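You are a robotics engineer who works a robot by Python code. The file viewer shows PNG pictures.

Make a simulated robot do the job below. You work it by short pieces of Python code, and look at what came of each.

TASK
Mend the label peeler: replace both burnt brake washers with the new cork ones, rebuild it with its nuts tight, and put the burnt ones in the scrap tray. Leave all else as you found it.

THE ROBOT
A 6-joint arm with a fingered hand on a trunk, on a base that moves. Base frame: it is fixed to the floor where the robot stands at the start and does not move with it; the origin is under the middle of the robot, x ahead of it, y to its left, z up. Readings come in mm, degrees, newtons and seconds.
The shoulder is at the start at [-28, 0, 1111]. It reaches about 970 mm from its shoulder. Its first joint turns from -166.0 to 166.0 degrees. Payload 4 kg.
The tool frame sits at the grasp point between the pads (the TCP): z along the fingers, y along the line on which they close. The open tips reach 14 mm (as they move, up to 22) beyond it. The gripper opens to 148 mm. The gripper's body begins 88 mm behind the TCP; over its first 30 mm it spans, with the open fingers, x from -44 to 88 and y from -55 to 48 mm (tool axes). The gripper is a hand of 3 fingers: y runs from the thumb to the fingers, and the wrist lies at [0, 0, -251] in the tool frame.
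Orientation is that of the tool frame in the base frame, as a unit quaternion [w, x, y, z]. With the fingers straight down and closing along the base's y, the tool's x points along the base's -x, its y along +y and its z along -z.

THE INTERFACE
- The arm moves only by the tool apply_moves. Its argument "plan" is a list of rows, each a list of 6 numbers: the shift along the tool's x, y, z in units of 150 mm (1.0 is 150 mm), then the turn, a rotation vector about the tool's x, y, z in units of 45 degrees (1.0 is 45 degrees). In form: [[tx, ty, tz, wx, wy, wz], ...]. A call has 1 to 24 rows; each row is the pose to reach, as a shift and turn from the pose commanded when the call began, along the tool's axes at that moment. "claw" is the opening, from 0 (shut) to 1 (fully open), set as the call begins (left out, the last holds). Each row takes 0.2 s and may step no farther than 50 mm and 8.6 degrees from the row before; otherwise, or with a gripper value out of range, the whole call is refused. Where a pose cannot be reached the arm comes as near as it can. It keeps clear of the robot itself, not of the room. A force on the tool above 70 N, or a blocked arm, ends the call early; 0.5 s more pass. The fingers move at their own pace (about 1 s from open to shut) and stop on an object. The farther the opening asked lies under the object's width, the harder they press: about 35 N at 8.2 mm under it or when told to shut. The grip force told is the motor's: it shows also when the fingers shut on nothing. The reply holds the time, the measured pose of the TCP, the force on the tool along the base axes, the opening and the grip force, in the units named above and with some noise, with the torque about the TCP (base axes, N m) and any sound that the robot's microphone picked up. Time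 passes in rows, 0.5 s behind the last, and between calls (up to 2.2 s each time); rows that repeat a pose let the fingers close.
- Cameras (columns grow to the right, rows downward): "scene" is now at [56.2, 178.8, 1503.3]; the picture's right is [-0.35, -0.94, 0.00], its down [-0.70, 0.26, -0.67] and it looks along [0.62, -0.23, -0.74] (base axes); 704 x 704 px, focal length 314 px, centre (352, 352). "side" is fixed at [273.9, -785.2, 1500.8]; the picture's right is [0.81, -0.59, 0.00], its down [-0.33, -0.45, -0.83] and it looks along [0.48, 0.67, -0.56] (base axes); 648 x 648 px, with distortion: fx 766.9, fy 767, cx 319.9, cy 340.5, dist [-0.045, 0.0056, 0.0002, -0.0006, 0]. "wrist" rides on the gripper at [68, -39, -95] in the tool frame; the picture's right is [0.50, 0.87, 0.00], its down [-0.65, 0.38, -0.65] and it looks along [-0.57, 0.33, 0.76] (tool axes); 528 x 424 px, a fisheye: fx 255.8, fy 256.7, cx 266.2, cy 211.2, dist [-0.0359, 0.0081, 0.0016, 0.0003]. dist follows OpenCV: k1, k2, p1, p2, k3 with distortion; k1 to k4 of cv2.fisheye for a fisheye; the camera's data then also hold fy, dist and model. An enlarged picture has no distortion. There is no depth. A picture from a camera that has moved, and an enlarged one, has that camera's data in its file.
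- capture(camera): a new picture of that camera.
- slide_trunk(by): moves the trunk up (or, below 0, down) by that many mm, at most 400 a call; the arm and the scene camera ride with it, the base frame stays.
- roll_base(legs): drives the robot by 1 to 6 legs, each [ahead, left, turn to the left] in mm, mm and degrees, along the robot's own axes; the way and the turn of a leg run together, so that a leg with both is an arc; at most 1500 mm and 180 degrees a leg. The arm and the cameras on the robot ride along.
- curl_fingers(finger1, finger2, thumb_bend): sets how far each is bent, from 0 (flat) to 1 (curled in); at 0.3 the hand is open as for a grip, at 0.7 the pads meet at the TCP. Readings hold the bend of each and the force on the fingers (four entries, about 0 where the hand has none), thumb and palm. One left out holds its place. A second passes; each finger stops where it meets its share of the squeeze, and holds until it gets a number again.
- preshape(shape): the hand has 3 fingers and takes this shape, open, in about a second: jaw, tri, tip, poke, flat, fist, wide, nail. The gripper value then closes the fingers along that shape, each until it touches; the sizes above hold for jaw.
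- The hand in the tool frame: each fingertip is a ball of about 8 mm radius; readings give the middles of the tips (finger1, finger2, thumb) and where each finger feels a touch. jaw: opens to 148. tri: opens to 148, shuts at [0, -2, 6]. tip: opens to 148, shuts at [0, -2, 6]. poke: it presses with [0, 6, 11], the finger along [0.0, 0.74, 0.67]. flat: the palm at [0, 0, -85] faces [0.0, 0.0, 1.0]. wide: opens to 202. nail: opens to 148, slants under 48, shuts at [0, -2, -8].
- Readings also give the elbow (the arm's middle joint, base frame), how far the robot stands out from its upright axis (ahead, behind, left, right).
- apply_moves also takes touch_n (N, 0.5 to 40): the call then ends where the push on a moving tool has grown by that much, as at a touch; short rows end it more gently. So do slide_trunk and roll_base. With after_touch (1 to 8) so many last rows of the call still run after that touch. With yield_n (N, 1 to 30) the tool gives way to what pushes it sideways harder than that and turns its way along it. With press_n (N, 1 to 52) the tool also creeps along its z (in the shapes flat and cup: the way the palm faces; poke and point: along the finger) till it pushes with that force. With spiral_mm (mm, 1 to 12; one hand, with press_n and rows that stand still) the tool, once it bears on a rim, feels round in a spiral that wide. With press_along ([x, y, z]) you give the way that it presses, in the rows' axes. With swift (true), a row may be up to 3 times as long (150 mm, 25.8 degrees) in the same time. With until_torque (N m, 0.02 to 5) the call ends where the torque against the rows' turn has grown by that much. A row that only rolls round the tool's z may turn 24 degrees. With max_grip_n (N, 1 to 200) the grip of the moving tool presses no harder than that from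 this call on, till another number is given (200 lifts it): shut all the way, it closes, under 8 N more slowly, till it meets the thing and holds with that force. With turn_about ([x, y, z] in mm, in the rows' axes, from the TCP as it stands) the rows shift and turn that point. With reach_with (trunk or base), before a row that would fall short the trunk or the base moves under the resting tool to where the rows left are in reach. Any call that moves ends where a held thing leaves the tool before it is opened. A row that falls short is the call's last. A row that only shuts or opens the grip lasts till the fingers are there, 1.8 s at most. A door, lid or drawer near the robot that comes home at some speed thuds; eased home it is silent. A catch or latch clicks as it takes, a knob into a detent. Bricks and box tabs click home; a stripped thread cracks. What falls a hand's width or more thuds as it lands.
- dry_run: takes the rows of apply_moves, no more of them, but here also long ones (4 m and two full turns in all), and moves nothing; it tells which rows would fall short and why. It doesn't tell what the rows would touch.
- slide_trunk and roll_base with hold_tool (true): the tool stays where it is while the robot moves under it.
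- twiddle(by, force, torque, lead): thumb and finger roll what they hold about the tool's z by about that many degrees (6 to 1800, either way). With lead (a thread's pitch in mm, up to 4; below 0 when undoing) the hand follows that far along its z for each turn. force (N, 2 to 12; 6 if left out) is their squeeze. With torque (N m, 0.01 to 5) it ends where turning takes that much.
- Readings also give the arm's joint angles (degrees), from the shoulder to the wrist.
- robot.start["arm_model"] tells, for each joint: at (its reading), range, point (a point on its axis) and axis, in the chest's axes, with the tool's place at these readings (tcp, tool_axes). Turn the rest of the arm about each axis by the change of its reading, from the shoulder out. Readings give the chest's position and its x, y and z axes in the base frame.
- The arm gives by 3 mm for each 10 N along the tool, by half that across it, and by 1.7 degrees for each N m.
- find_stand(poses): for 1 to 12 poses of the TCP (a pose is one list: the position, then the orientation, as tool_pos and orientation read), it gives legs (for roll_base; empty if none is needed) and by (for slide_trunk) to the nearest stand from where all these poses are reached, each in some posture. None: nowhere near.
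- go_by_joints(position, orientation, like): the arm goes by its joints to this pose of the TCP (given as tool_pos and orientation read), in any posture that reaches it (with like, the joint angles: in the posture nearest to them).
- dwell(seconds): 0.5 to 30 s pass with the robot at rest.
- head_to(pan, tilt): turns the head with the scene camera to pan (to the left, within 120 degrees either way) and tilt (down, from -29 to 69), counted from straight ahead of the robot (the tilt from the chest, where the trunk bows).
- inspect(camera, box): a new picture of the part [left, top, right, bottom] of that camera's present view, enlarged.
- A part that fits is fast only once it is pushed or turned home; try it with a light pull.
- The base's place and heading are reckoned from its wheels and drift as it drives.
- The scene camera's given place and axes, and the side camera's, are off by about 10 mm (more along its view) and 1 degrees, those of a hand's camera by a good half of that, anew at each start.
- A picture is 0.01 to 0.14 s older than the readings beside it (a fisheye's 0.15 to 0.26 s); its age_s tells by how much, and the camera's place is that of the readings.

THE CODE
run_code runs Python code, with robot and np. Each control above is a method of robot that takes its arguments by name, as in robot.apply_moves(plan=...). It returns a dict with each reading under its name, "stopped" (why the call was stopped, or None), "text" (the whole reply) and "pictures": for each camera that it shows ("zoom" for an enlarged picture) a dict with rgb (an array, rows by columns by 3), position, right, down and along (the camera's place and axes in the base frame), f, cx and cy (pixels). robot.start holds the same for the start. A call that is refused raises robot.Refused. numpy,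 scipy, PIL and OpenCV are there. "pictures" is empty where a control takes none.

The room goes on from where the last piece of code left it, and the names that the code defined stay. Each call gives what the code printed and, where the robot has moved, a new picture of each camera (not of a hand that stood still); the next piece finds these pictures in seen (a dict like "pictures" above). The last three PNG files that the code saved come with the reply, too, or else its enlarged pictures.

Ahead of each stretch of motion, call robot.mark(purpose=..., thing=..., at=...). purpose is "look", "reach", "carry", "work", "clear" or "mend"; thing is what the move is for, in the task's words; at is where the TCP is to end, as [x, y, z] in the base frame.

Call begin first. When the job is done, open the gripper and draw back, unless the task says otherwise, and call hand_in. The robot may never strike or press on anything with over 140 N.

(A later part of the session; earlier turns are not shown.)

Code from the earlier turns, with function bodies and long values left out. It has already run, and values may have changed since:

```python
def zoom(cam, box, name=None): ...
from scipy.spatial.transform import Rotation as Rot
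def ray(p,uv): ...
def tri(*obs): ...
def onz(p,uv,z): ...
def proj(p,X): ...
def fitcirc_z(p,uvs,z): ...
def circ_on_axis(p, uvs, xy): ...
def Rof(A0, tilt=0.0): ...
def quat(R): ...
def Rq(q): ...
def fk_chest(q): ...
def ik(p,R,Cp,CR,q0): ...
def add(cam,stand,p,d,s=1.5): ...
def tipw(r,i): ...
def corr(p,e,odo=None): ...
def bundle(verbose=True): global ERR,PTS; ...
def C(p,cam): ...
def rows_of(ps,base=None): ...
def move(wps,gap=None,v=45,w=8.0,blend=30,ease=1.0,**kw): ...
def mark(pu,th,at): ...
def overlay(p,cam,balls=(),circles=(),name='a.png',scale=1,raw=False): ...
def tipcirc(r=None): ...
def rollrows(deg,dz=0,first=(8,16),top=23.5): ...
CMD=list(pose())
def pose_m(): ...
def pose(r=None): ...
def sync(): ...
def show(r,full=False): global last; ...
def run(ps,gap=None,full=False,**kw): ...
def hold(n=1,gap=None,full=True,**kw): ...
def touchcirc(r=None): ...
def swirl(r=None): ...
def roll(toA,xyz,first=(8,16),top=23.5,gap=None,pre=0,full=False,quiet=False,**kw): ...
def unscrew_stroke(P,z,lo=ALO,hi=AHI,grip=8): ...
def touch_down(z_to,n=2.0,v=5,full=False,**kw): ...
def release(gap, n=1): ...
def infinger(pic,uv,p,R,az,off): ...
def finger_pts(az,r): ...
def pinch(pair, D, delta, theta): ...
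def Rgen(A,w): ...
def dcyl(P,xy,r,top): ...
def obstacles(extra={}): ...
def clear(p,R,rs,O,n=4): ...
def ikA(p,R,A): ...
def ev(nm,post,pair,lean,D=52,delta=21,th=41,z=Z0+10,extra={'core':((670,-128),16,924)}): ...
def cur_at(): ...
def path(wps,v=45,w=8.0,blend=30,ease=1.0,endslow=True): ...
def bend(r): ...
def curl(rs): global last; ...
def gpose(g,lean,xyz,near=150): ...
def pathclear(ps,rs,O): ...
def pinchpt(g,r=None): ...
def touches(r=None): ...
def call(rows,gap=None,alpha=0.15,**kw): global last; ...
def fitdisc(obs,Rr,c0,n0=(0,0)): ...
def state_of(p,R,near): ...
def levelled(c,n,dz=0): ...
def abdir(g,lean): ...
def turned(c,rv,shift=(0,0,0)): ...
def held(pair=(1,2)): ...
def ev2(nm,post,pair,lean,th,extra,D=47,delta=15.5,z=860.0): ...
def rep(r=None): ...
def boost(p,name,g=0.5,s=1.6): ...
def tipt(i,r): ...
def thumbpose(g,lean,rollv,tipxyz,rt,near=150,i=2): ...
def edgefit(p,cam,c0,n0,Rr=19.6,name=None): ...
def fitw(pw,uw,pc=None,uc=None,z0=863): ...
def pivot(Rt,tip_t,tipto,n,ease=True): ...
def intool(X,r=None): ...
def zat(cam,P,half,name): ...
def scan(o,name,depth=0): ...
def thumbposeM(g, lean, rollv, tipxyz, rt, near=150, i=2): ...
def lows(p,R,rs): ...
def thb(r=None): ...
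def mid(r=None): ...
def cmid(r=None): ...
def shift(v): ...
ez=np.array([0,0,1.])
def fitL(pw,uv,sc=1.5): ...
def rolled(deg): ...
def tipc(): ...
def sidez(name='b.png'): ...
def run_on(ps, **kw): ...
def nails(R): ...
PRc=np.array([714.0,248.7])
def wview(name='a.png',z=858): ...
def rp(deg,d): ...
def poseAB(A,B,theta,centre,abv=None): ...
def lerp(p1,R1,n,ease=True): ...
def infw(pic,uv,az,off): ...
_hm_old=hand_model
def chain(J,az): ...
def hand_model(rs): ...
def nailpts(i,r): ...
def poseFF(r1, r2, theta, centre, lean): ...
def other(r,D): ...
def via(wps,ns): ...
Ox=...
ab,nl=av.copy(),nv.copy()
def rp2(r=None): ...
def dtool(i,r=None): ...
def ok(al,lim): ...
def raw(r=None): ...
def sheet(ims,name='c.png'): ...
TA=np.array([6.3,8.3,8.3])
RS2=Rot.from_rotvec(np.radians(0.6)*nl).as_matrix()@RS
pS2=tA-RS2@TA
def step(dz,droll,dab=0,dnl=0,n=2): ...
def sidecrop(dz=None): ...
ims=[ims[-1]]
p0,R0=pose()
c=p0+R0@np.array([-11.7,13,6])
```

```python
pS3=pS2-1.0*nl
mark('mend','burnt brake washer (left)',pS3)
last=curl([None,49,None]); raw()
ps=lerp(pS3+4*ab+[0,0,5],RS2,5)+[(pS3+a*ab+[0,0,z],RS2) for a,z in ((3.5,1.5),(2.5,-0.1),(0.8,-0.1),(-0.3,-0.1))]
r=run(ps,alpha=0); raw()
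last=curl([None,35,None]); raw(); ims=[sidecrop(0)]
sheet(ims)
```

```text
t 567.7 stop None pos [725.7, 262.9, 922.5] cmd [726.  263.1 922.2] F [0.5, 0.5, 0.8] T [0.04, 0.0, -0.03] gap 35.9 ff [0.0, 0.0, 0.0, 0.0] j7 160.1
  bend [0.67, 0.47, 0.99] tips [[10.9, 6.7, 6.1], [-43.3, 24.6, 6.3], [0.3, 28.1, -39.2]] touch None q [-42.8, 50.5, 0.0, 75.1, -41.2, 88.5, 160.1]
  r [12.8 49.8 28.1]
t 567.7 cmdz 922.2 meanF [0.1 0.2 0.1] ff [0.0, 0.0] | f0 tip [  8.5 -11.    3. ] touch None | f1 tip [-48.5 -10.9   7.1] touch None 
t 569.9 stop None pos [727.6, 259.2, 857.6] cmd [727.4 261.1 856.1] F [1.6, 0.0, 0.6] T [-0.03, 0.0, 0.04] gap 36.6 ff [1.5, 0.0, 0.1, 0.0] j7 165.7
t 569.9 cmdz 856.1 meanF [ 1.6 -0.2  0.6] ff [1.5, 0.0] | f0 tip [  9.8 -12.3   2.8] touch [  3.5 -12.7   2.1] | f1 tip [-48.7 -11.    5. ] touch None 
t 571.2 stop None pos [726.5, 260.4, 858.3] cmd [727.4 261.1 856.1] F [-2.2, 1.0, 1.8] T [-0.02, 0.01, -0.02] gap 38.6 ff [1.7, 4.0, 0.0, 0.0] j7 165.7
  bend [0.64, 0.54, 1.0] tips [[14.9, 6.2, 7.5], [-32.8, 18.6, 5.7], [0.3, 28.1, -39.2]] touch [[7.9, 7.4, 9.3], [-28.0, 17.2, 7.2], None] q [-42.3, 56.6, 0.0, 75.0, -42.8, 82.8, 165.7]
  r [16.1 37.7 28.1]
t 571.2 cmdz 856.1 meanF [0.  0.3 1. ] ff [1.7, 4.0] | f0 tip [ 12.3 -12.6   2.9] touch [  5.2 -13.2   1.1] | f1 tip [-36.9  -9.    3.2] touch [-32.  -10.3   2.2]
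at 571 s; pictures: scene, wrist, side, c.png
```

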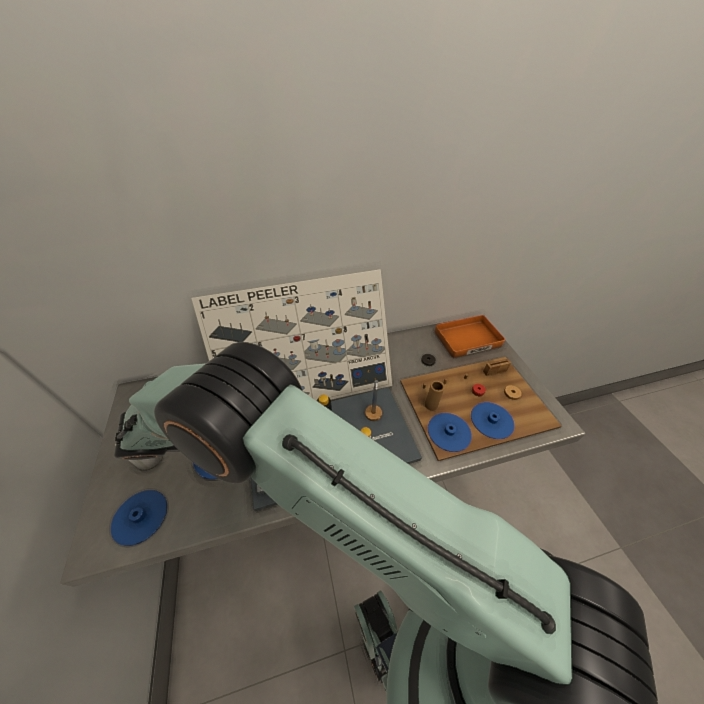

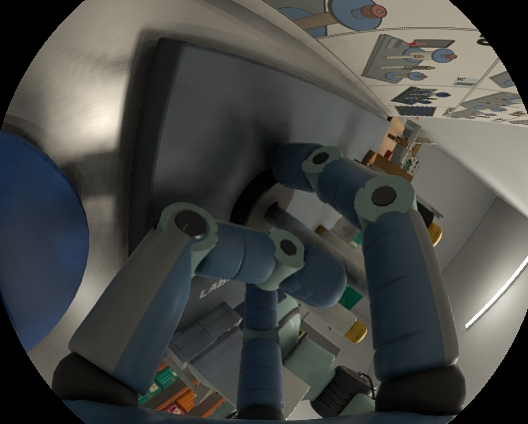

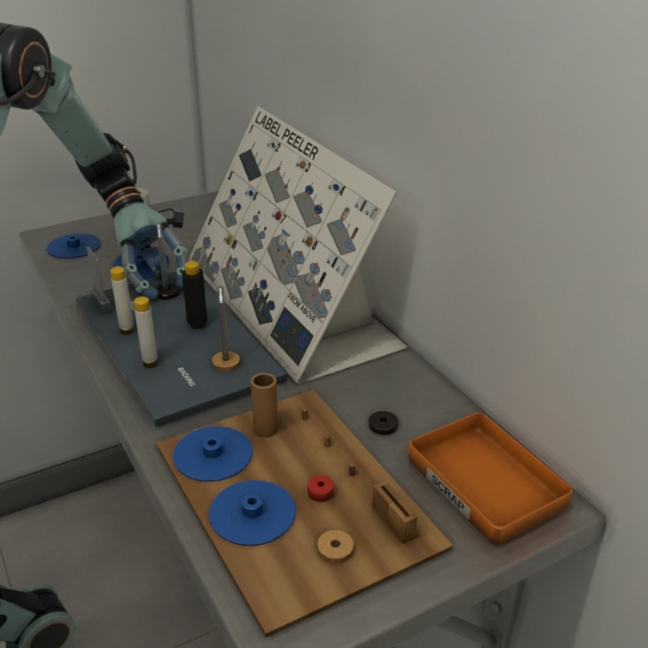

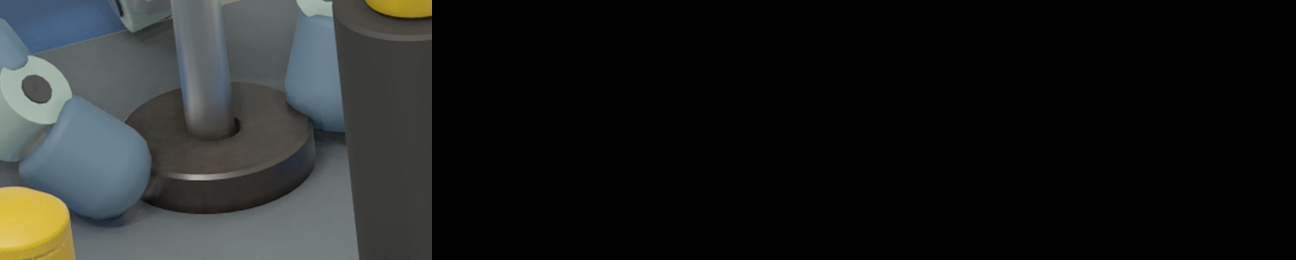

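```python
mark('work','burnt brake washer (left)',pose()[0]+[0,0,17])
r=step(-0.3,0,dab=-0.9,dnl=0.4)
p0,R0=pose(); t0=p0+R0@TA
def atA(t,droll,R0): 
    R=Rot.from_rotvec(np.radians(droll)*nl).as_matrix()@R0; return (t-R@TA,R)
ps=[atA(t0+z*ez,d,R0) for z,d in ((0.2,0.8),(0.5,1.6),(0.9,2.2),(1.6,2.5),(2.5,2.5),(3.5,2.5),(3.5,2.5))]
r=run(ps,alpha=0); raw(); ims.append(sidecrop())
sheet(ims)
```

```text
t 571.9 cmdz 855.8 meanF [-2.6 -0.4  1.8] ff [2.0, 3.9] | f0 tip [ 12.3 -14.1   2.1] touch [  5.9 -13.9   1.7] | f1 tip [-36.3 -10.    3.1] touch [-30.5  -9.7   1.6] 
t 573.8 stop None pos [725.7, 260.0, 860.0] cmd [726.4 261.3 859.5] F [0.4, 0.0, 0.6] T [0.01, 0.01, 0.0] gap 38.8 ff [0.4, 0.4, 0.0, 0.1] j7 163.0
t 573.8 cmdz 859.5 meanF [ 0.4 -0.   0.6] ff [0.4, 0.4] | f0 tip [ 12.4 -14.1   1.6] touch [  5.5 -13.3  -1.3] | f1 tip [-34.1 -10.4   6.4] touch [-31.  -10.9  -0.2]
at 574 s; pictures: scene, wrist, side, c.png
```

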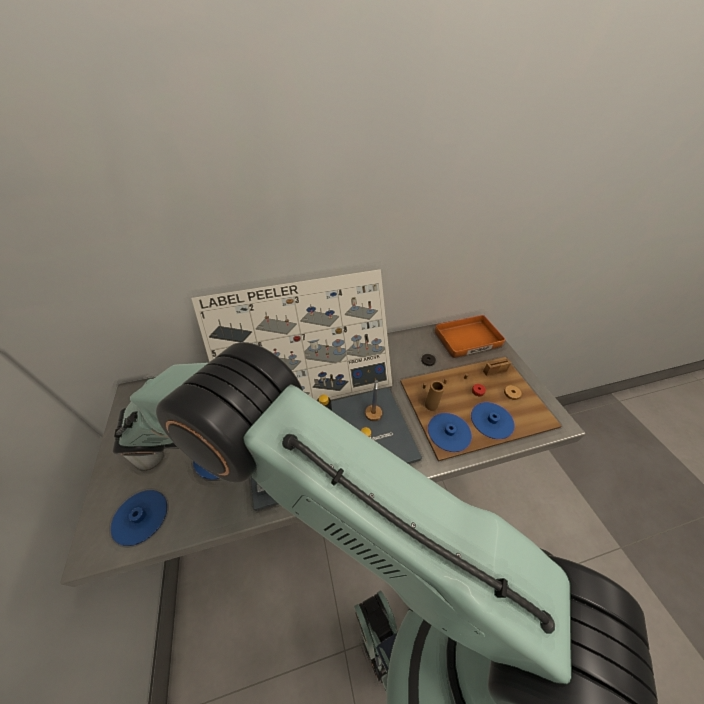

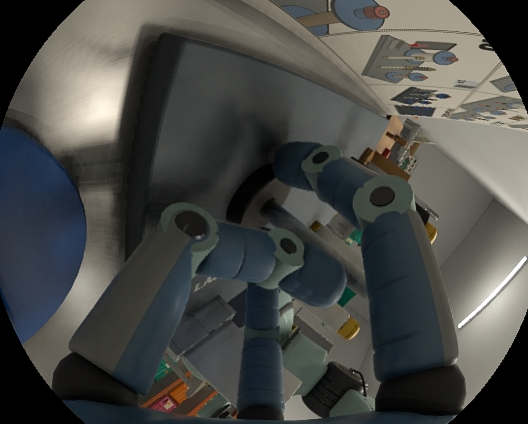

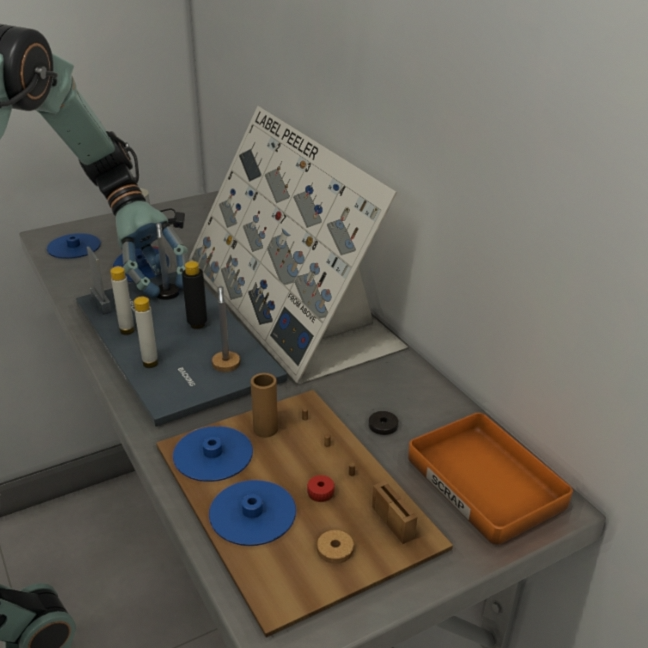

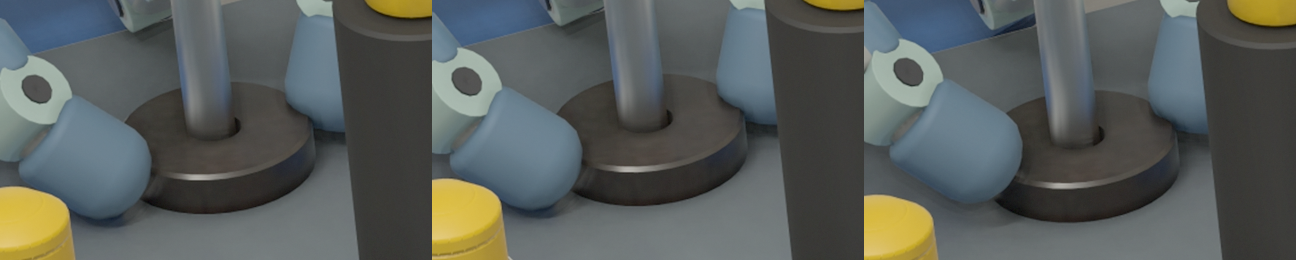

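```python
def relm(): return ((pose_m()[0]-np.r_[PRc,0])@np.c_[ab,nl,ez]).round(1)
mark('mend','burnt brake washer (left)',pS2)
last=curl([None,49,None]); raw()
ps=lerp(pS2+3*ab+[0,0,1.5],RS2,2,False)+[(pS2+3*ab+[0,0,z],RS2) for z in (0.5,0,-0.4,-0.8,-1.2,-1.6)]
r=run(ps,touch_n=1.0,alpha=0); raw(); print(relm())
```

```text
t 575.0 stop None pos [725.5, 260.0, 859.9] cmd [726.4 261.3 859.5] F [1.0, 0.2, -0.3] T [0.02, 0.0, 0.02] gap 38.6 ff [0.1, 0.1, 0.0, 0.0] j7 163.0
  bend [0.64, 0.47, 1.0] tips [[15.1, 6.6, 9.2], [-42.2, 26.1, 7.0], [0.0, 27.8, -38.0]] touch None q [-42.0, 56.9, 0.0, 73.7, -41.7, 84.2, 163.0]
  r [16.5 49.6 27.8]
t 575.0 cmdz 859.5 meanF [ 0. -0.  0.] ff [0.1, 0.1] | f0 tip [ 12.4 -14.1   1.6] touch None | f1 tip [-47.8 -12.7   8. ] touch None 
t 577.2 stop stopped in row 8: the force on the tool changed by as much as was asked; the commanded pose now lies on the row's line, as far along as the tool got pos [729.8, 261.7, 856.6] cmd [730.6 262.5 856.6] F [0.3, -0.7, 1.0] T [0.04, -0.02, 0.0] gap 38.4 ff [0.2, 0.1, 0.0, 0.1] j7 165.5
t 577.2 cmdz 856.6 meanF [ 0.2 -0.7  1. ] ff [0.2, 0.1] | f0 tip [ 10.4 -14.4   3.2] touch None | f1 tip [-48.1 -12.7   5.9] touch None stopped in row 8: the force on the tool changed by as much as was asked; the commanded pose now lies on the row's line, as far along as the tool got
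[ 17.3  11.  856.6]
at 577 s; pictures: scene, wrist, side
```

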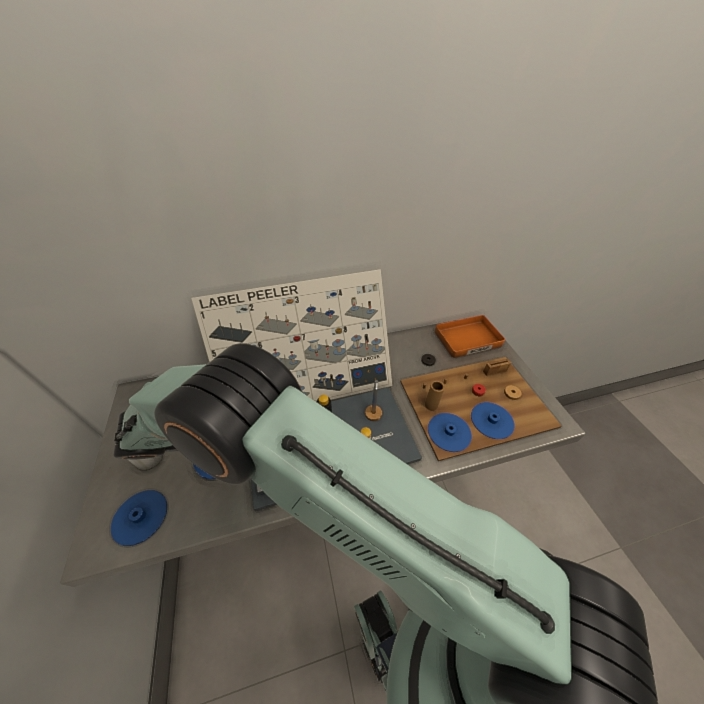

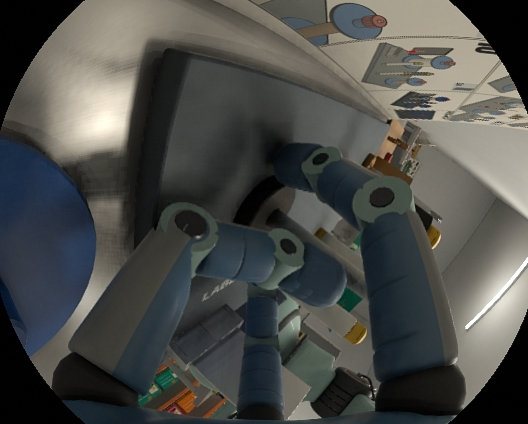

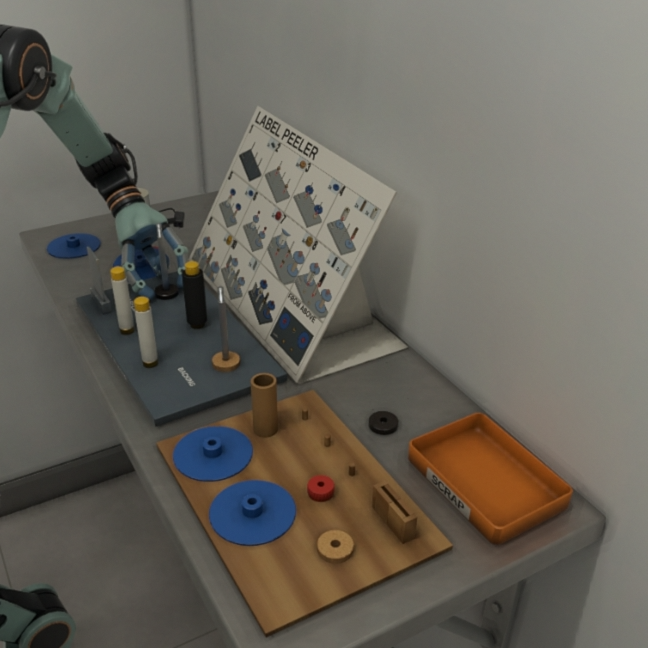

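```python
r=call(rows_of([shift(-0.6*ez-0.8*ab+0.7*nl),shift(-0.6*ez-1.5*ab+0.7*nl)]),alpha=0); raw(); print(relm())
for k in range(5):
    T=(last.get('touch') or [None])[0]; F=np.array(last.get('mean force') or last['contact_force'])
    if last['finger forces'][0]>3.2 and F@ab>2.6: break
    dz=-0.3 if F[2]<0.6 else (0.3 if F[2]>2.5 else 0)
    r=call(rows_of([shift(-0.9*ab+dz*ez)]*2),alpha=0); raw(); print(relm())
ims=[sidecrop(0)]; sheet(ims)
```

```text
t 577.8 cmdz 856.0 meanF [-0.1  0.5  0.6] ff [0.8, 0.1] | f0 tip [ 11.9 -15.1   2.9] touch [ 14.7 -19.9  -4.8] | f1 tip [-48.1 -12.7   5.9] touch None 
[ 15.7  12.7 855.8]
t 578.3 cmdz 856.0 meanF [-0.2 -0.7  0.9] ff [0.7, 0.1] | f0 tip [ 11.9 -15.1   2.9] touch [ 14.4 -19.1  -5.4] | f1 tip [-48.1 -12.7   5.9] touch None 
[ 15.8  12.1 856.5]
t 578.9 cmdz 856.0 meanF [0.6 0.2 0.8] ff [0.3, 0.0] | f0 tip [ 11.9 -15.1   2.9] touch [ 14.7 -19.7  -5.5] | f1 tip [-48.1 -12.7   5.9] touch None 
[ 14.6  12.2 855.7]
t 579.6 cmdz 856.0 meanF [0.3 0.1 1.7] ff [0.6, 0.0] | f0 tip [ 11.9 -15.1   2.9] touch [ 14.1 -18.1  -3.4] | f1 tip [-48.1 -12.7   5.9] touch None 
[ 14.4  11.3 856.1]
t 580.3 cmdz 856.0 meanF [1.3 0.1 2.2] ff [2.5, 0.0] | f0 tip [ 12.9 -15.    3.4] touch [ 13.6 -18.7  -3.4] | f1 tip [-48.1 -12.7   5.9] touch None 
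[ 11.7  11.7 857.1]
t 581.0 cmdz 856.0 meanF [1.6 0.9 1.9] ff [2.7, 0.0] | f0 tip [ 12.9 -15.    3.4] touch [ 13.3 -18.5  -3.3] | f1 tip [-48.1 -12.7   5.9] touch None 
[ 11.6  11.7 857. ]
at 581 s; pictures: scene, wrist, side, c.png
```

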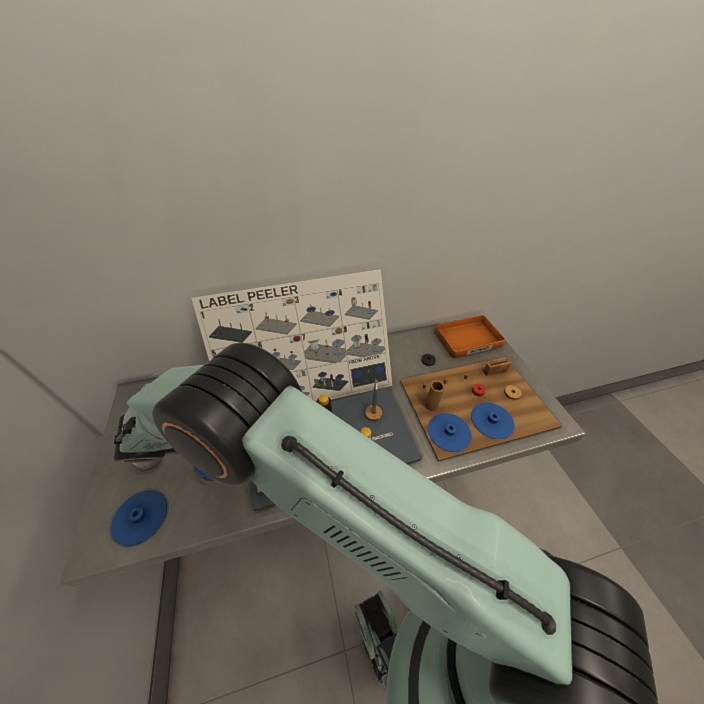

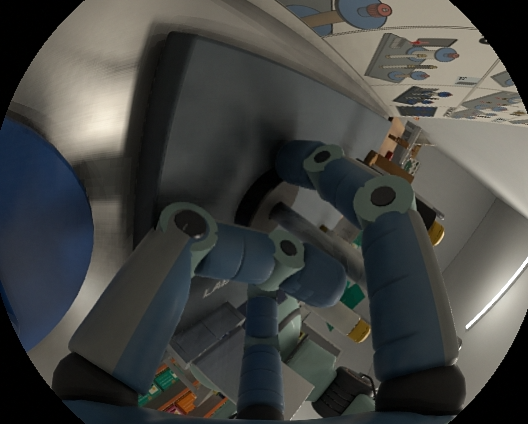

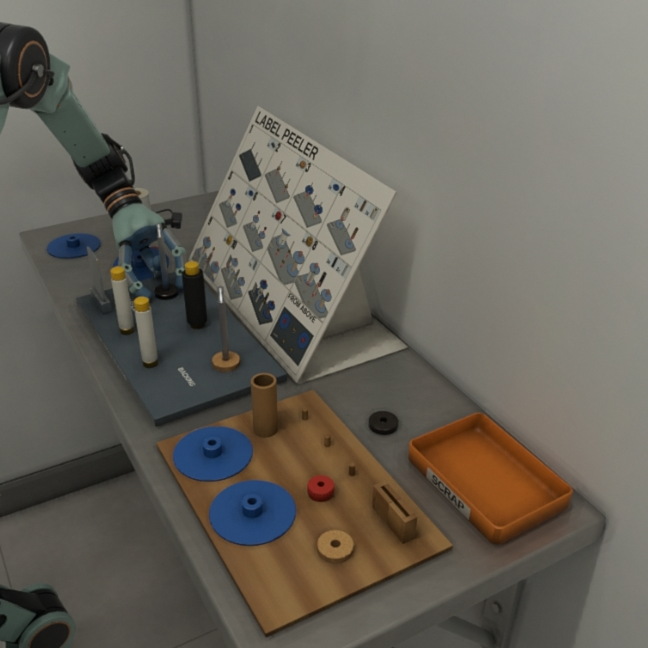

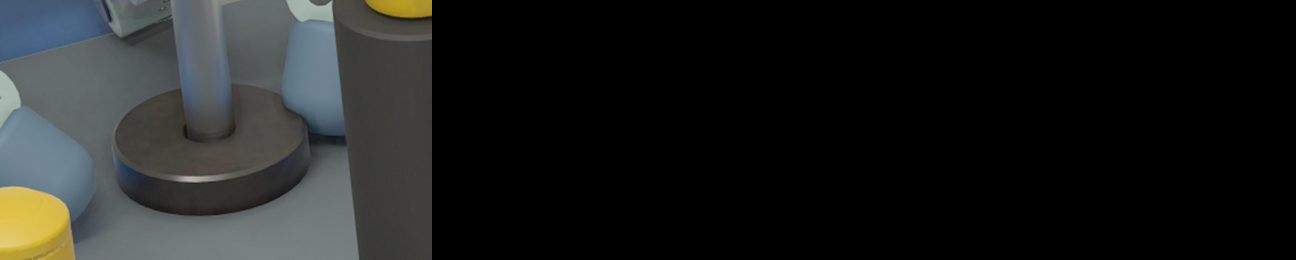

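```python
r=call(rows_of([shift(0.6*ez-0.6*ab)]*2),alpha=0); raw(); print(relm())
F=np.array(last['mean force'])
if F@ab<2.6: r=call(rows_of([shift(-0.8*ab)]*2),alpha=0); raw(); print(relm())
ims.append(sidecrop(0))
last=curl([None,33,None]); raw(); print(relm()); ims.append(sidecrop(0)); sheet(ims)
```

```text
t 581.7 cmdz 856.6 meanF [0.3 0.1 2.1] ff [1.7, 0.0] | f0 tip [ 12.9 -15.    3.4] touch [ 10.1 -17.3  -0.1] | f1 tip [-48.1 -12.7   5.9] touch None 
[ 11.3  12.6 856.6]
Traceback (most recent call last):
  File "code272", line 2, in <module>
    F=np.array(last['mean force'])
               ~~~~^^^^^^^^^^^^^^
KeyError: 'mean force'
at 582 s; pictures: scene, wrist, side
```

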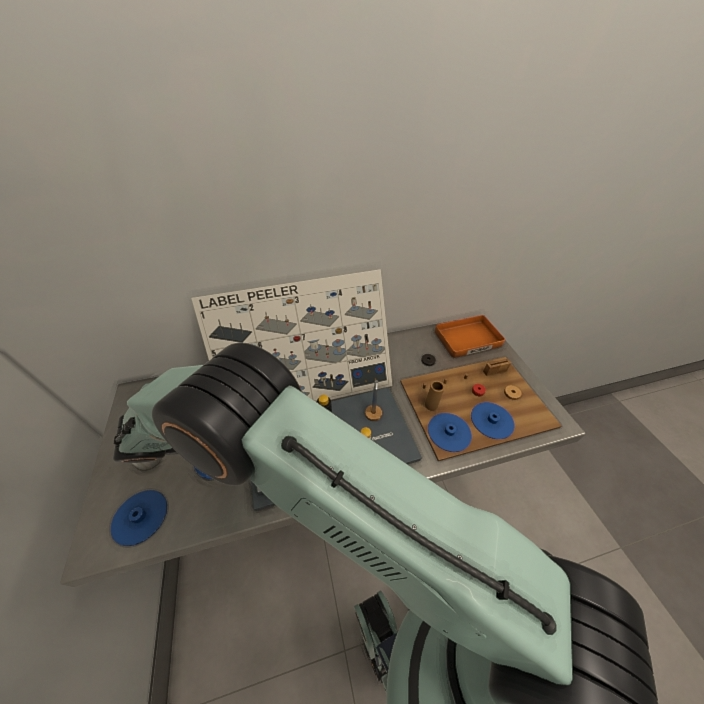

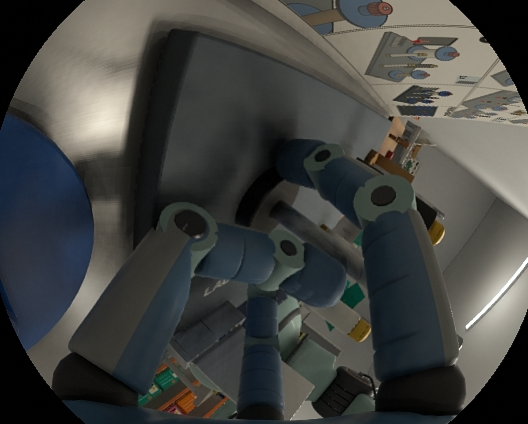

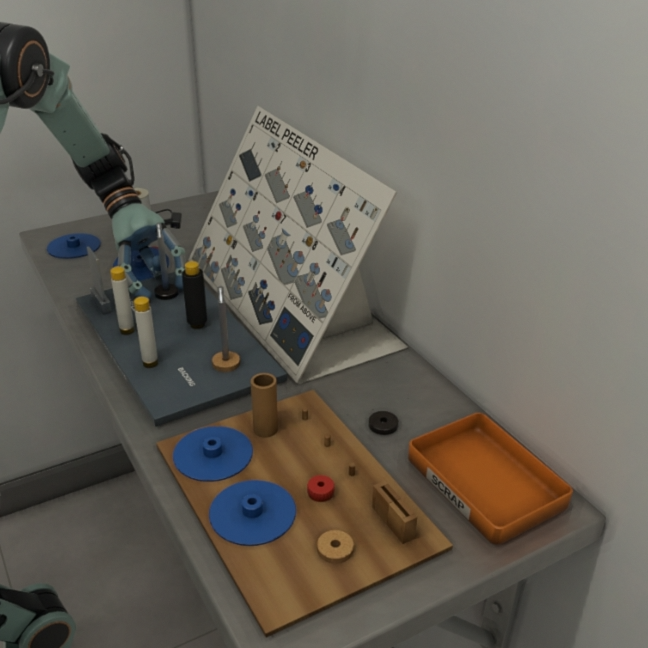

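```python
print([k for k in last.keys()])
def MF(r=None):
    r=r or last; k=[x for x in r if 'mean' in x]
    return (np.array(r[k[0]] if k and r[k[0]] is not None else r['contact_force'])@np.c_[ab,nl,ez]).round(1)
def raw(r=None):
    r=r or last; B=np.c_[ab,nl,ez]; R=pose()[1]
    s=f"t {r['clock']} cmdz {CMD[0][2]:.1f} rel {relm()} MF {MF(r)} ff {r['finger forces'][:2]}"
    for i in range(2):
        T=(r.get('touch') or [None]*3)[i]
        s+=f" | f{i} tip {((R@np.array(r['fingertips'][i]))@B).round(1)} touch {None if T is None else ((R@np.array(T))@B).round(1)}"
    print(s, r['stopped'] or '')
raw(); ims=[sidecrop(0)]
last=curl([11,34,None]); raw(); ims.append(sidecrop(0)); sheet(ims)
```

```text
['stopped', 'text', 'clock', 'tool_pos', 'orientation', 'contact_force', 'torque', 'finger_gap', 'finger_force', 'shape', 'bend', 'finger forces', 'fingertips', 'touch', 'joint angles', 'elbow', "joints allow a turn about the tool's z of", 'trunk travel left (down, up)', 'robot x, y, heading', 'stands out', 'chest position', 'chest axes', 'head pan, tilt', 'pictures']
t 581.7 cmdz 856.6 rel [ 11.3  12.6 856.6] MF [0.3 0.1 2.1] ff [1.7, 0.0] | f0 tip [ 12.9 -15.    3.4] touch [ 10.1 -17.3  -0.1] | f1 tip [-48.1 -12.7   5.9] touch None 
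t 583.0 stop None pos [724.2, 261.5, 857.3] cmd [723.9 262.4 856.6] F [1.0, -0.2, 1.8] T [-0.02, 0.08, 0.01] gap 38.6 ff [3.7, 5.0, 0.0, 0.1] j7 166.1
  bend [0.64, 0.54, 1.0] tips [[16.3, 7.0, 7.9], [-32.1, 19.2, 6.0], [0.0, 28.5, -39.0]] touch [[9.8, 7.8, 7.3], [-28.6, 16.2, 11.3], None] q [-42.7, 56.4, 0.0, 75.7, -42.9, 82.5, 166.1]
  r [17.7 37.4 28.5]
t 583.0 cmdz 856.6 rel [ 11.7  11.5 857.3] MF [ 1.1 -0.6  0.9] ff [3.7, 5.0] | f0 tip [ 13.4 -13.6   3.5] touch [  6.9 -12.3   3.1] | f1 tip [-36.4  -9.8   3.6] touch [-32.3 -12.7  -1.3]
at 583 s; pictures: scene, wrist, side, c.png
```

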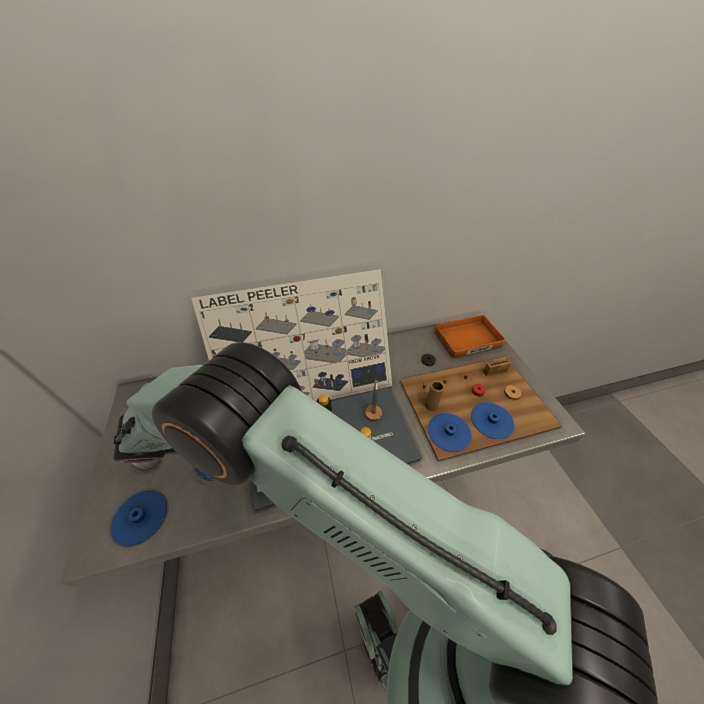

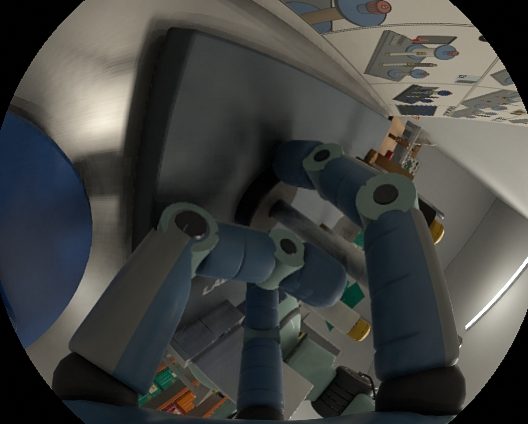

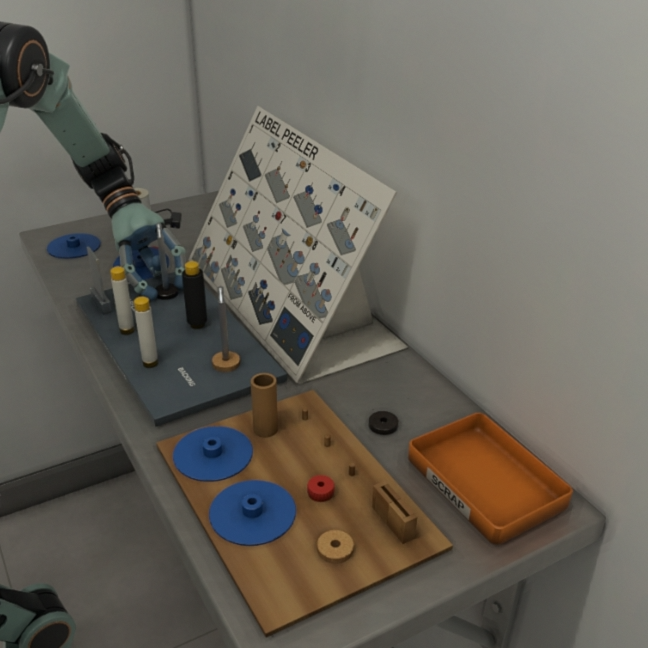

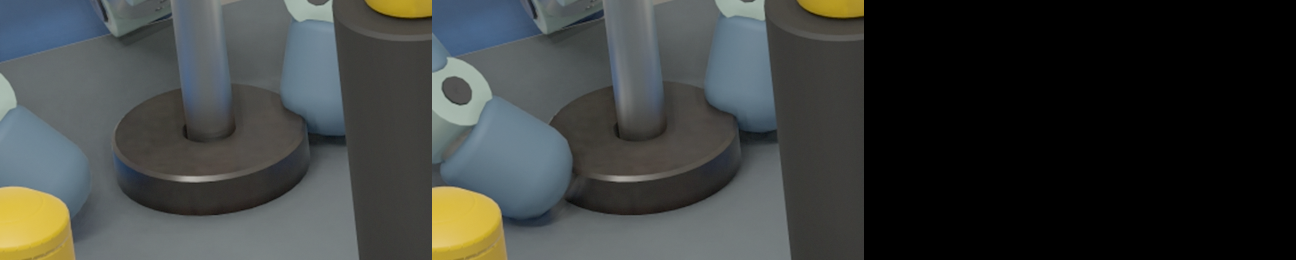

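```python
TA=np.array([9.8,7.8,7.5])
def step(dz,droll,dab=0,dnl=0,n=2,T=None):
    T=TA if T is None else T
    p0,R0=pose(); ps=pivot(rolled(droll),T,p0+R0@T+dz*ez+dab*ab+dnl*nl,1)
    r=call(rows_of(ps*n),alpha=0); raw(); ims.append(sidecrop()); return r
def trim():
    f=last['finger forces']; F=MF(); e=F[0]
    return float(np.clip(0.4*e,-0.7,0.7)) if abs(e)>0.8 else 0.
mark('work','burnt brake washer (left)',pose()[0]+[0,0,4])
for k,(dz,dr) in enumerate(((0.2,1.2),(0.5,1.0),(1.0,0.3),(1.6,0))):
    r=step(dz,dr,dab=0.5 if k==0 else trim())
    if r['stopped'] or min(r['finger forces'][:2])<1.5: break
sheet(ims[1:])
```

```text
t 583.6 cmdz 856.9 rel [ 11.8  11.5 857.6] MF [-1.  -1.5  3.6] ff [3.3, 6.5] | f0 tip [ 13.4 -13.6   3.2] touch [  6.8 -13.3   3.3] | f1 tip [-35.5  -8.6   2.3] touch [-33.7 -10.6  -2.2] 
t 584.4 cmdz 857.6 rel [ 11.7  11.4 857.6] MF [ 0.9 -0.2  1.9] ff [3.5, 4.6] | f0 tip [ 13.5 -13.6   3. ] touch [  6.6 -13.3   2.9] | f1 tip [-35.5  -8.6   3. ] touch [-32.6 -10.3  -1.7] 
t 585.2 cmdz 858.6 rel [ 11.5  13.8 859.1] MF [ 0.2 -2.2 -0.1] ff [2.7, 1.8] | f0 tip [ 13.5 -13.6   2.9] touch [  6.6 -13.4   2.1] | f1 tip [-36.8  -8.    3.4] touch [-30.2  -8.7   1.9] 
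t 585.9 cmdz 860.2 rel [ 11.5  12.3 859.4] MF [ 1.3 -0.6  0. ] ff [2.2, 1.0] | f0 tip [ 12.9 -13.    3.3] touch [  6.3 -13.4   2.4] | f1 tip [-37.   -8.    3.7] touch [-30.7  -8.5  -0.5]
at 586 s; pictures: scene, wrist, side, c.png
```

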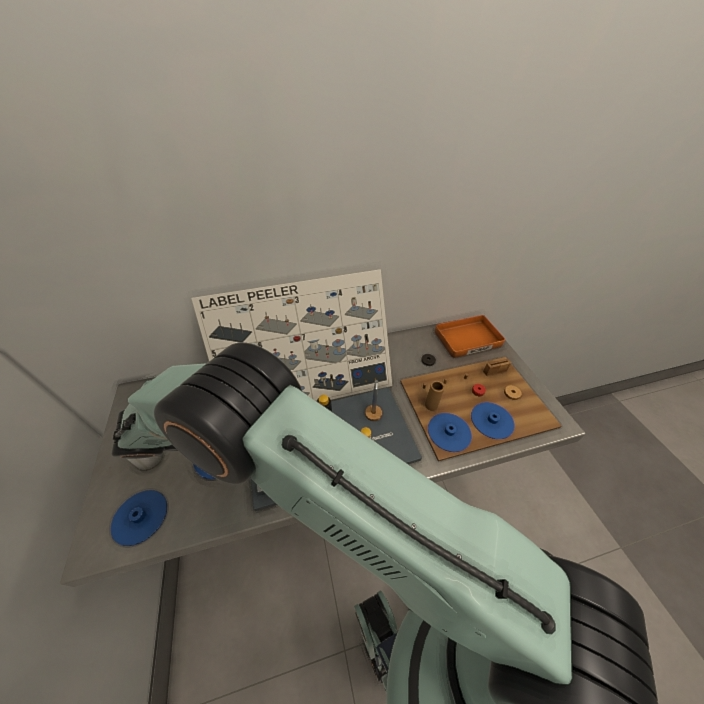

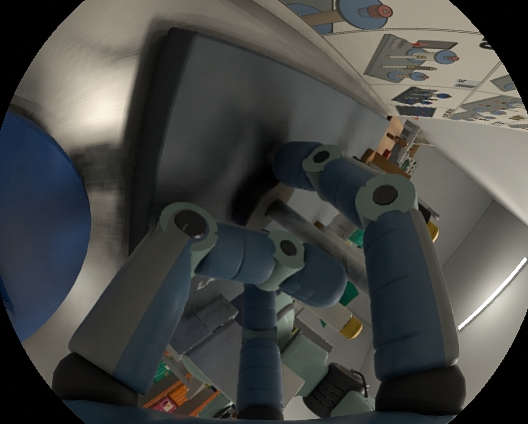

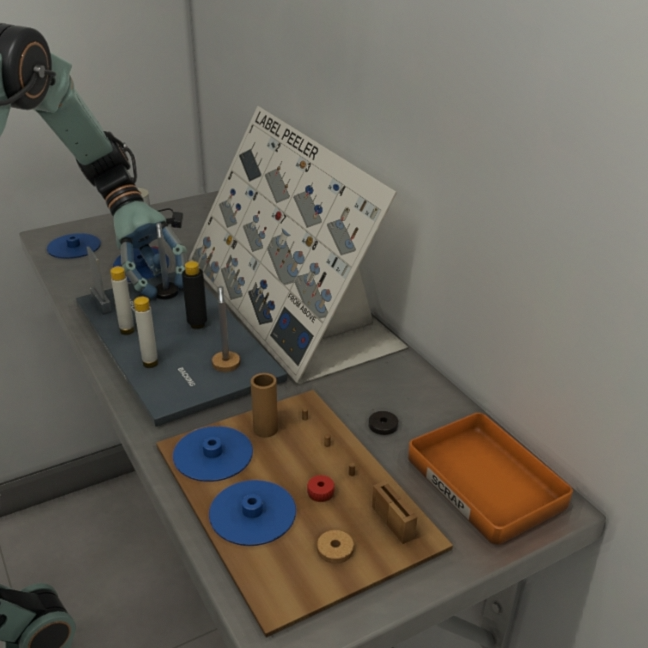

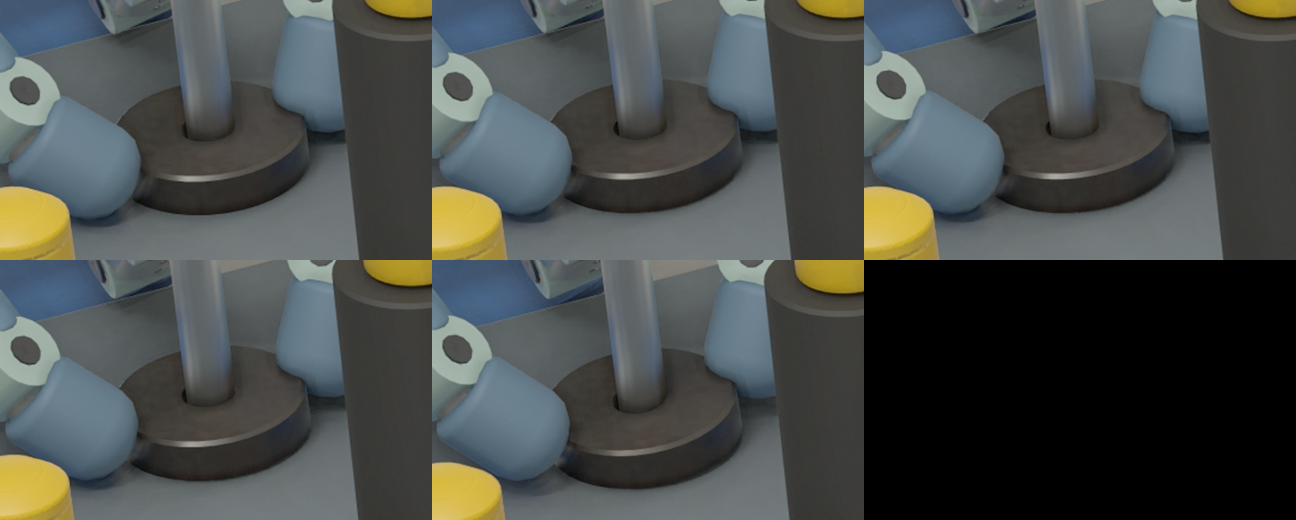

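```python
def hand_model(rs):
    M=_hm_old([8 if x is None else x for x in rs])
    if rs[2] is None: M['f2']=(chain([(37,-88),(27,-40),(-4,-35),(-27.5,-39)],270),10)
    return M
def poseFL(r1,r2,theta,centre,lean):
    A=tipt(0,r1);B=tipt(1,r2); u=(B-A)/np.linalg.norm(B-A); zt=np.array([0,0,1.]); h=np.cross(zt,u)
    th=np.radians(theta); up=-np.cos(th)*zt+np.sin(th)*h; nt=-np.sin(th)*zt-np.cos(th)*h
    nv=np.array([np.cos(np.radians(lean)),np.sin(np.radians(lean)),0]); av=np.cross(nv,ez)
    R=np.c_[av,nv,ez]@np.array([u,nt,up]); assert np.linalg.det(R)>0.99 and h[1]<0
    return np.array(centre,float)-R@(A+B)/2,R
for th in (58,63,66):
  for ln in (80,88,97):
    p,R=poseFL(29,29,th,np.r_[PRc,858.6],ln); st=state_of(p,R,180)
    W=hand_model([29,29,None])['f0'][0]@R.T+p
    print(th,ln,p.round(1),clear(p,R,[35,35,None],Ox,4),ikA(p,R,st[1]),'dip z %.1f pip z %.1f'%(W[15,2]-858.6,W[7,2]-858.6),lows(p,R,[29,29,None]))
```

```text
58 80 [713.5 246.1 874. ] [(1.9, 'f2', 'L'), (15.4, 'f0', 'L'), (15.4, 'f1', 'L'), (23.3, 'palm', 'hub')] ([-40.0, 63.0, 63.0, -37.0, 99.0, -26.0], np.float64(0.0)) dip z 2.4 pip z 14.0 {'palm': 878.0, 'cam': 938.0}
58 88 [713.9 246.  874. ] [(1.9, 'f2', 'L'), (14.3, 'cam', 'plate'), (15.4, 'f0', 'L'), (15.4, 'f1', 'L')] ([-42.0, 60.0, 70.0, -42.0, 94.0, -27.0], np.float64(0.0)) dip z 2.4 pip z 14.0 {'palm': 878.0, 'cam': 938.0}
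58 97 [714.3 246.  874. ] [(1.9, 'f2', 'L'), (5.2, 'cam', 'plate'), (15.4, 'f0', 'L'), (15.4, 'f1', 'L')] ([-44.0, 57.0, 77.0, -47.0, 88.0, -28.0], np.float64(0.0)) dip z 2.4 pip z 14.0 {'palm': 878.0, 'cam': 938.0}
63 80 [713.8 247.4 874.2] [(7.1, 'f2', 'L'), (14.7, 'palm', 'hub'), (15.4, 'f0', 'L'), (15.4, 'f1', 'L')] ([-41.0, 67.0, 58.0, -39.0, 105.0, -27.0], np.float64(0.0)) dip z 0.8 pip z 9.9 {'palm': 870.0, 'cam': 932.0}
63 88 [714.  247.4 874.2] [(7.1, 'f2', 'L'), (14.9, 'palm', 'hub'), (15.4, 'f0', 'L'), (15.4, 'f1', 'L')] ([-43.0, 63.0, 66.0, -44.0, 99.0, -28.0], np.float64(0.0)) dip z 0.8 pip z 9.9 {'palm': 870.0, 'cam': 932.0}
63 97 [714.2 247.4 874.2] [(2.2, 'cam', 'plate'), (7.1, 'f2', 'L'), (13.8, 'palm', 'hub'), (15.4, 'f0', 'L')] ([-45.0, 60.0, 74.0, -49.0, 93.0, -28.0], np.float64(0.0)) dip z 0.8 pip z 9.9 {'palm': 870.0, 'cam': 932.0}
66 80 [713.9 248.2 874.2] [(8.8, 'palm', 'hub'), (10.1, 'f2', 'L'), (15.4, 'f0', 'L'), (15.4, 'f1', 'L')] ([-41.0, 69.0, 55.0, -41.0, 108.0, -28.0], np.float64(0.0)) dip z -0.1 pip z 7.3 {'palm': 865.0, 'cam': 927.0}
66 88 [714.  248.2 874.2] [(8.9, 'palm', 'hub'), (10.1, 'f2', 'L'), (15.4, 'f0', 'L'), (15.4, 'f1', 'L')] ([-43.0, 66.0, 63.0, -45.0, 102.0, -28.0], np.float64(0.0)) dip z -0.1 pip z 7.3 {'palm': 865.0, 'cam': 927.0}
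66 97 [714.1 248.2 874.2] [(2.3, 'cam', 'plate'), (8.5, 'palm', 'hub'), (10.1, 'f2', 'L'), (15.4, 'f0', 'L')] ([-45.0, 62.0, 72.0, -50.0, 96.0, -28.0], np.float64(0.0)) dip z -0.1 pip z 7.3 {'palm': 865.0, 'cam': 927.0}
at 586 s; pictures: none, as the robot has not moved
```

```python
LN3=85; TH3=61
pG,RG=poseFL(29,29,TH3,np.r_[PRc,858.6],LN3)
p0,R0=pose(); zt=R0[:,2]
# leg 1: back off along the tool and roll about it
dd=-zt*62+np.array([0,0,14.]); tot=np.degrees(Rot.from_matrix(R0.T@RG).as_rotvec())[2]; print('rel',np.degrees(Rot.from_matrix(R0.T@RG).as_rotvec()))
angs=[0,-4,-14,-32,-55,-78,-101,-124,-146,-163]; fr=[0.12,0.38,0.64,0.84,0.96,1,1,1,1,1]
rows1=[[*map(float,R0.T@dd*f/150),0,0,a/45] for a,f in zip(angs,fr)]
ps1=[(p0+dd*f,R0@Rot.from_rotvec([0,0,np.radians(a)]).as_matrix()) for a,f in zip(angs,fr)]
for q in ps1: print(clear(*q,[36,38,None],Ox,2),ikA(*q,state_of(*q,90)[1])[0][-1])
sv=[CMD[0].copy(),CMD[1].copy()]; CMD[0],CMD[1]=ps1[-1]
ps2=lerp(pG+[0,0,8],RG,7); CMD[0],CMD[1]=sv
print(np.degrees(Rot.from_matrix(ps1[-1][1].T@RG).as_rotvec()))
for q in ps2: print(clear(*q,[36,36,None],Ox,2), round(float(min((hand_model([36,36,None])[k][0]@q[1].T+q[0])[:,2].min() for k in('f0','f1'))),1))
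print(robot.dry_run(plan=rows1)['text'])
```

```text
rel [ -8.36820879  17.2957191  171.04885693]
[(11.3, 'f1', 'L'), (16.9, 'f2', 'L')] 162.0
[(15.3, 'f1', 'L'), (26.1, 'f0', 'L')] 157.0
[(19.2, 'f1', 'L'), (33.9, 'f2', 'hub')] 147.0
[(18.3, 'f1', 'L'), (42.1, 'f2', 'hub')] 128.0
[(16.4, 'f1', 'L'), (40.1, 'cam', 'lf2')] 104.0
[(20.4, 'f1', 'L'), (40.3, 'f0', 'lf')] 81.0
[(25.5, 'f0', 'hub'), (30.0, 'f0', 'lf2')] 58.0
[(14.7, 'f0', 'hub'), (23.4, 'f0', 'lf2')] 35.0
[(18.5, 'f0', 'hub'), (27.6, 'f0', 'lf')] 13.0
[(30.0, 'f0', 'hub'), (31.4, 'f0', 'lf')] -4.0
[ 12.30453634   3.83694743 -24.82055734]
[(29.8, 'f0', 'lf'), (32.6, 'f0', 'hub')] 884.0
[(28.6, 'f0', 'lf'), (36.6, 'f0', 'hub')] 880.4
[(30.7, 'f0', 'lf'), (35.8, 'f0', 'L')] 876.4
[(26.3, 'f0', 'L'), (27.8, 'f2', 'L')] 872.4
[(18.3, 'f2', 'L'), (19.6, 'f0', 'L')] 868.7
[(10.4, 'f2', 'L'), (16.5, 'f0', 'L')] 865.7
[(5.0, 'f2', 'L'), (16.2, 'f0', 'L')] 863.7
every row is in reach
fingertips at the last pose, as now bent (base frame): [[711.0, 311.0, 899.0], [758.0, 306.0, 911.0], [732.0, 355.0, 921.0]]
at 586 s; pictures: scene, wrist, side
```

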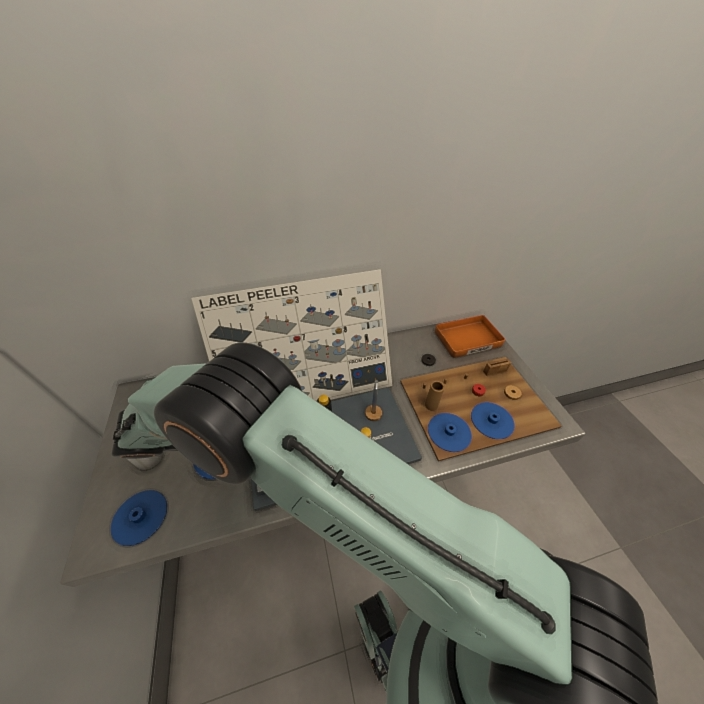

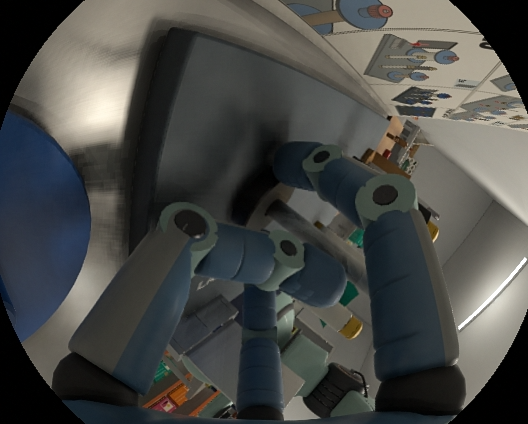

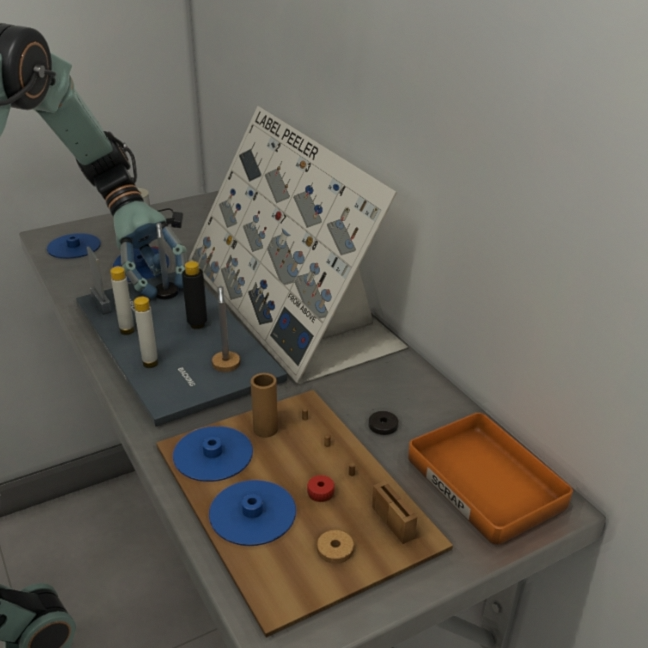

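```python
mark('mend','burnt brake washer (left)',pG+[0,0,8])
last=curl([31.5,42,None])
angs=[0,-4,-15,-35,-58,-81,-104,-127,-150,-170,-183]; fr=[0.12,0.38,0.64,0.84,0.96,1,1,1,1,0.97,0.9]
rows1=[[*map(float,R0.T@dd*f/150),0,0,a/45] for a,f in zip(angs,fr)]
r=call(rows1,alpha=0); show(r,True)
assert not r['stopped']
ps2=lerp(pG+[0,0,8],RG,6); print(pathclear(ps2,[32,42,None],Ox))
r=run(ps2,full=True)
nl=np.array([np.cos(np.radians(LN3)),np.sin(np.radians(LN3)),0]); ab=np.cross(nl,ez)
last=curl([None,31.5,None]); rp2()
zoom('side',[112,230,220,338],'c.png')
```

```text
t 587.2 stop None pos [723.5, 262.4, 859.5] cmd [724.3 262.4 860.2] F [0.3, -0.1, 0.1] T [0.0, 0.0, 0.03] gap 38.0 ff [0.0, 0.1, 0.0, 0.0] j7 163.5
  bend [0.58, 0.51, 1.0] tips [[26.6, 15.2, 5.9], [-38.4, 22.8, 6.5], [0.0, 28.5, -39.0]] touch None q [-42.3, 56.7, 0.0, 74.2, -41.9, 83.8, 163.5]
  r [30.6 44.7 28.5]
Traceback (most recent call last):
  File "code277", line 5, in <module>
    r=call(rows1,alpha=0); show(r,True)
  File "code53", line 6, in call
    r=robot.apply_moves(plan=rows,**kw); last=r
Refused: row 3 steps farther than a row can; nothing moved
at 587 s; pictures: scene, wrist, side
```

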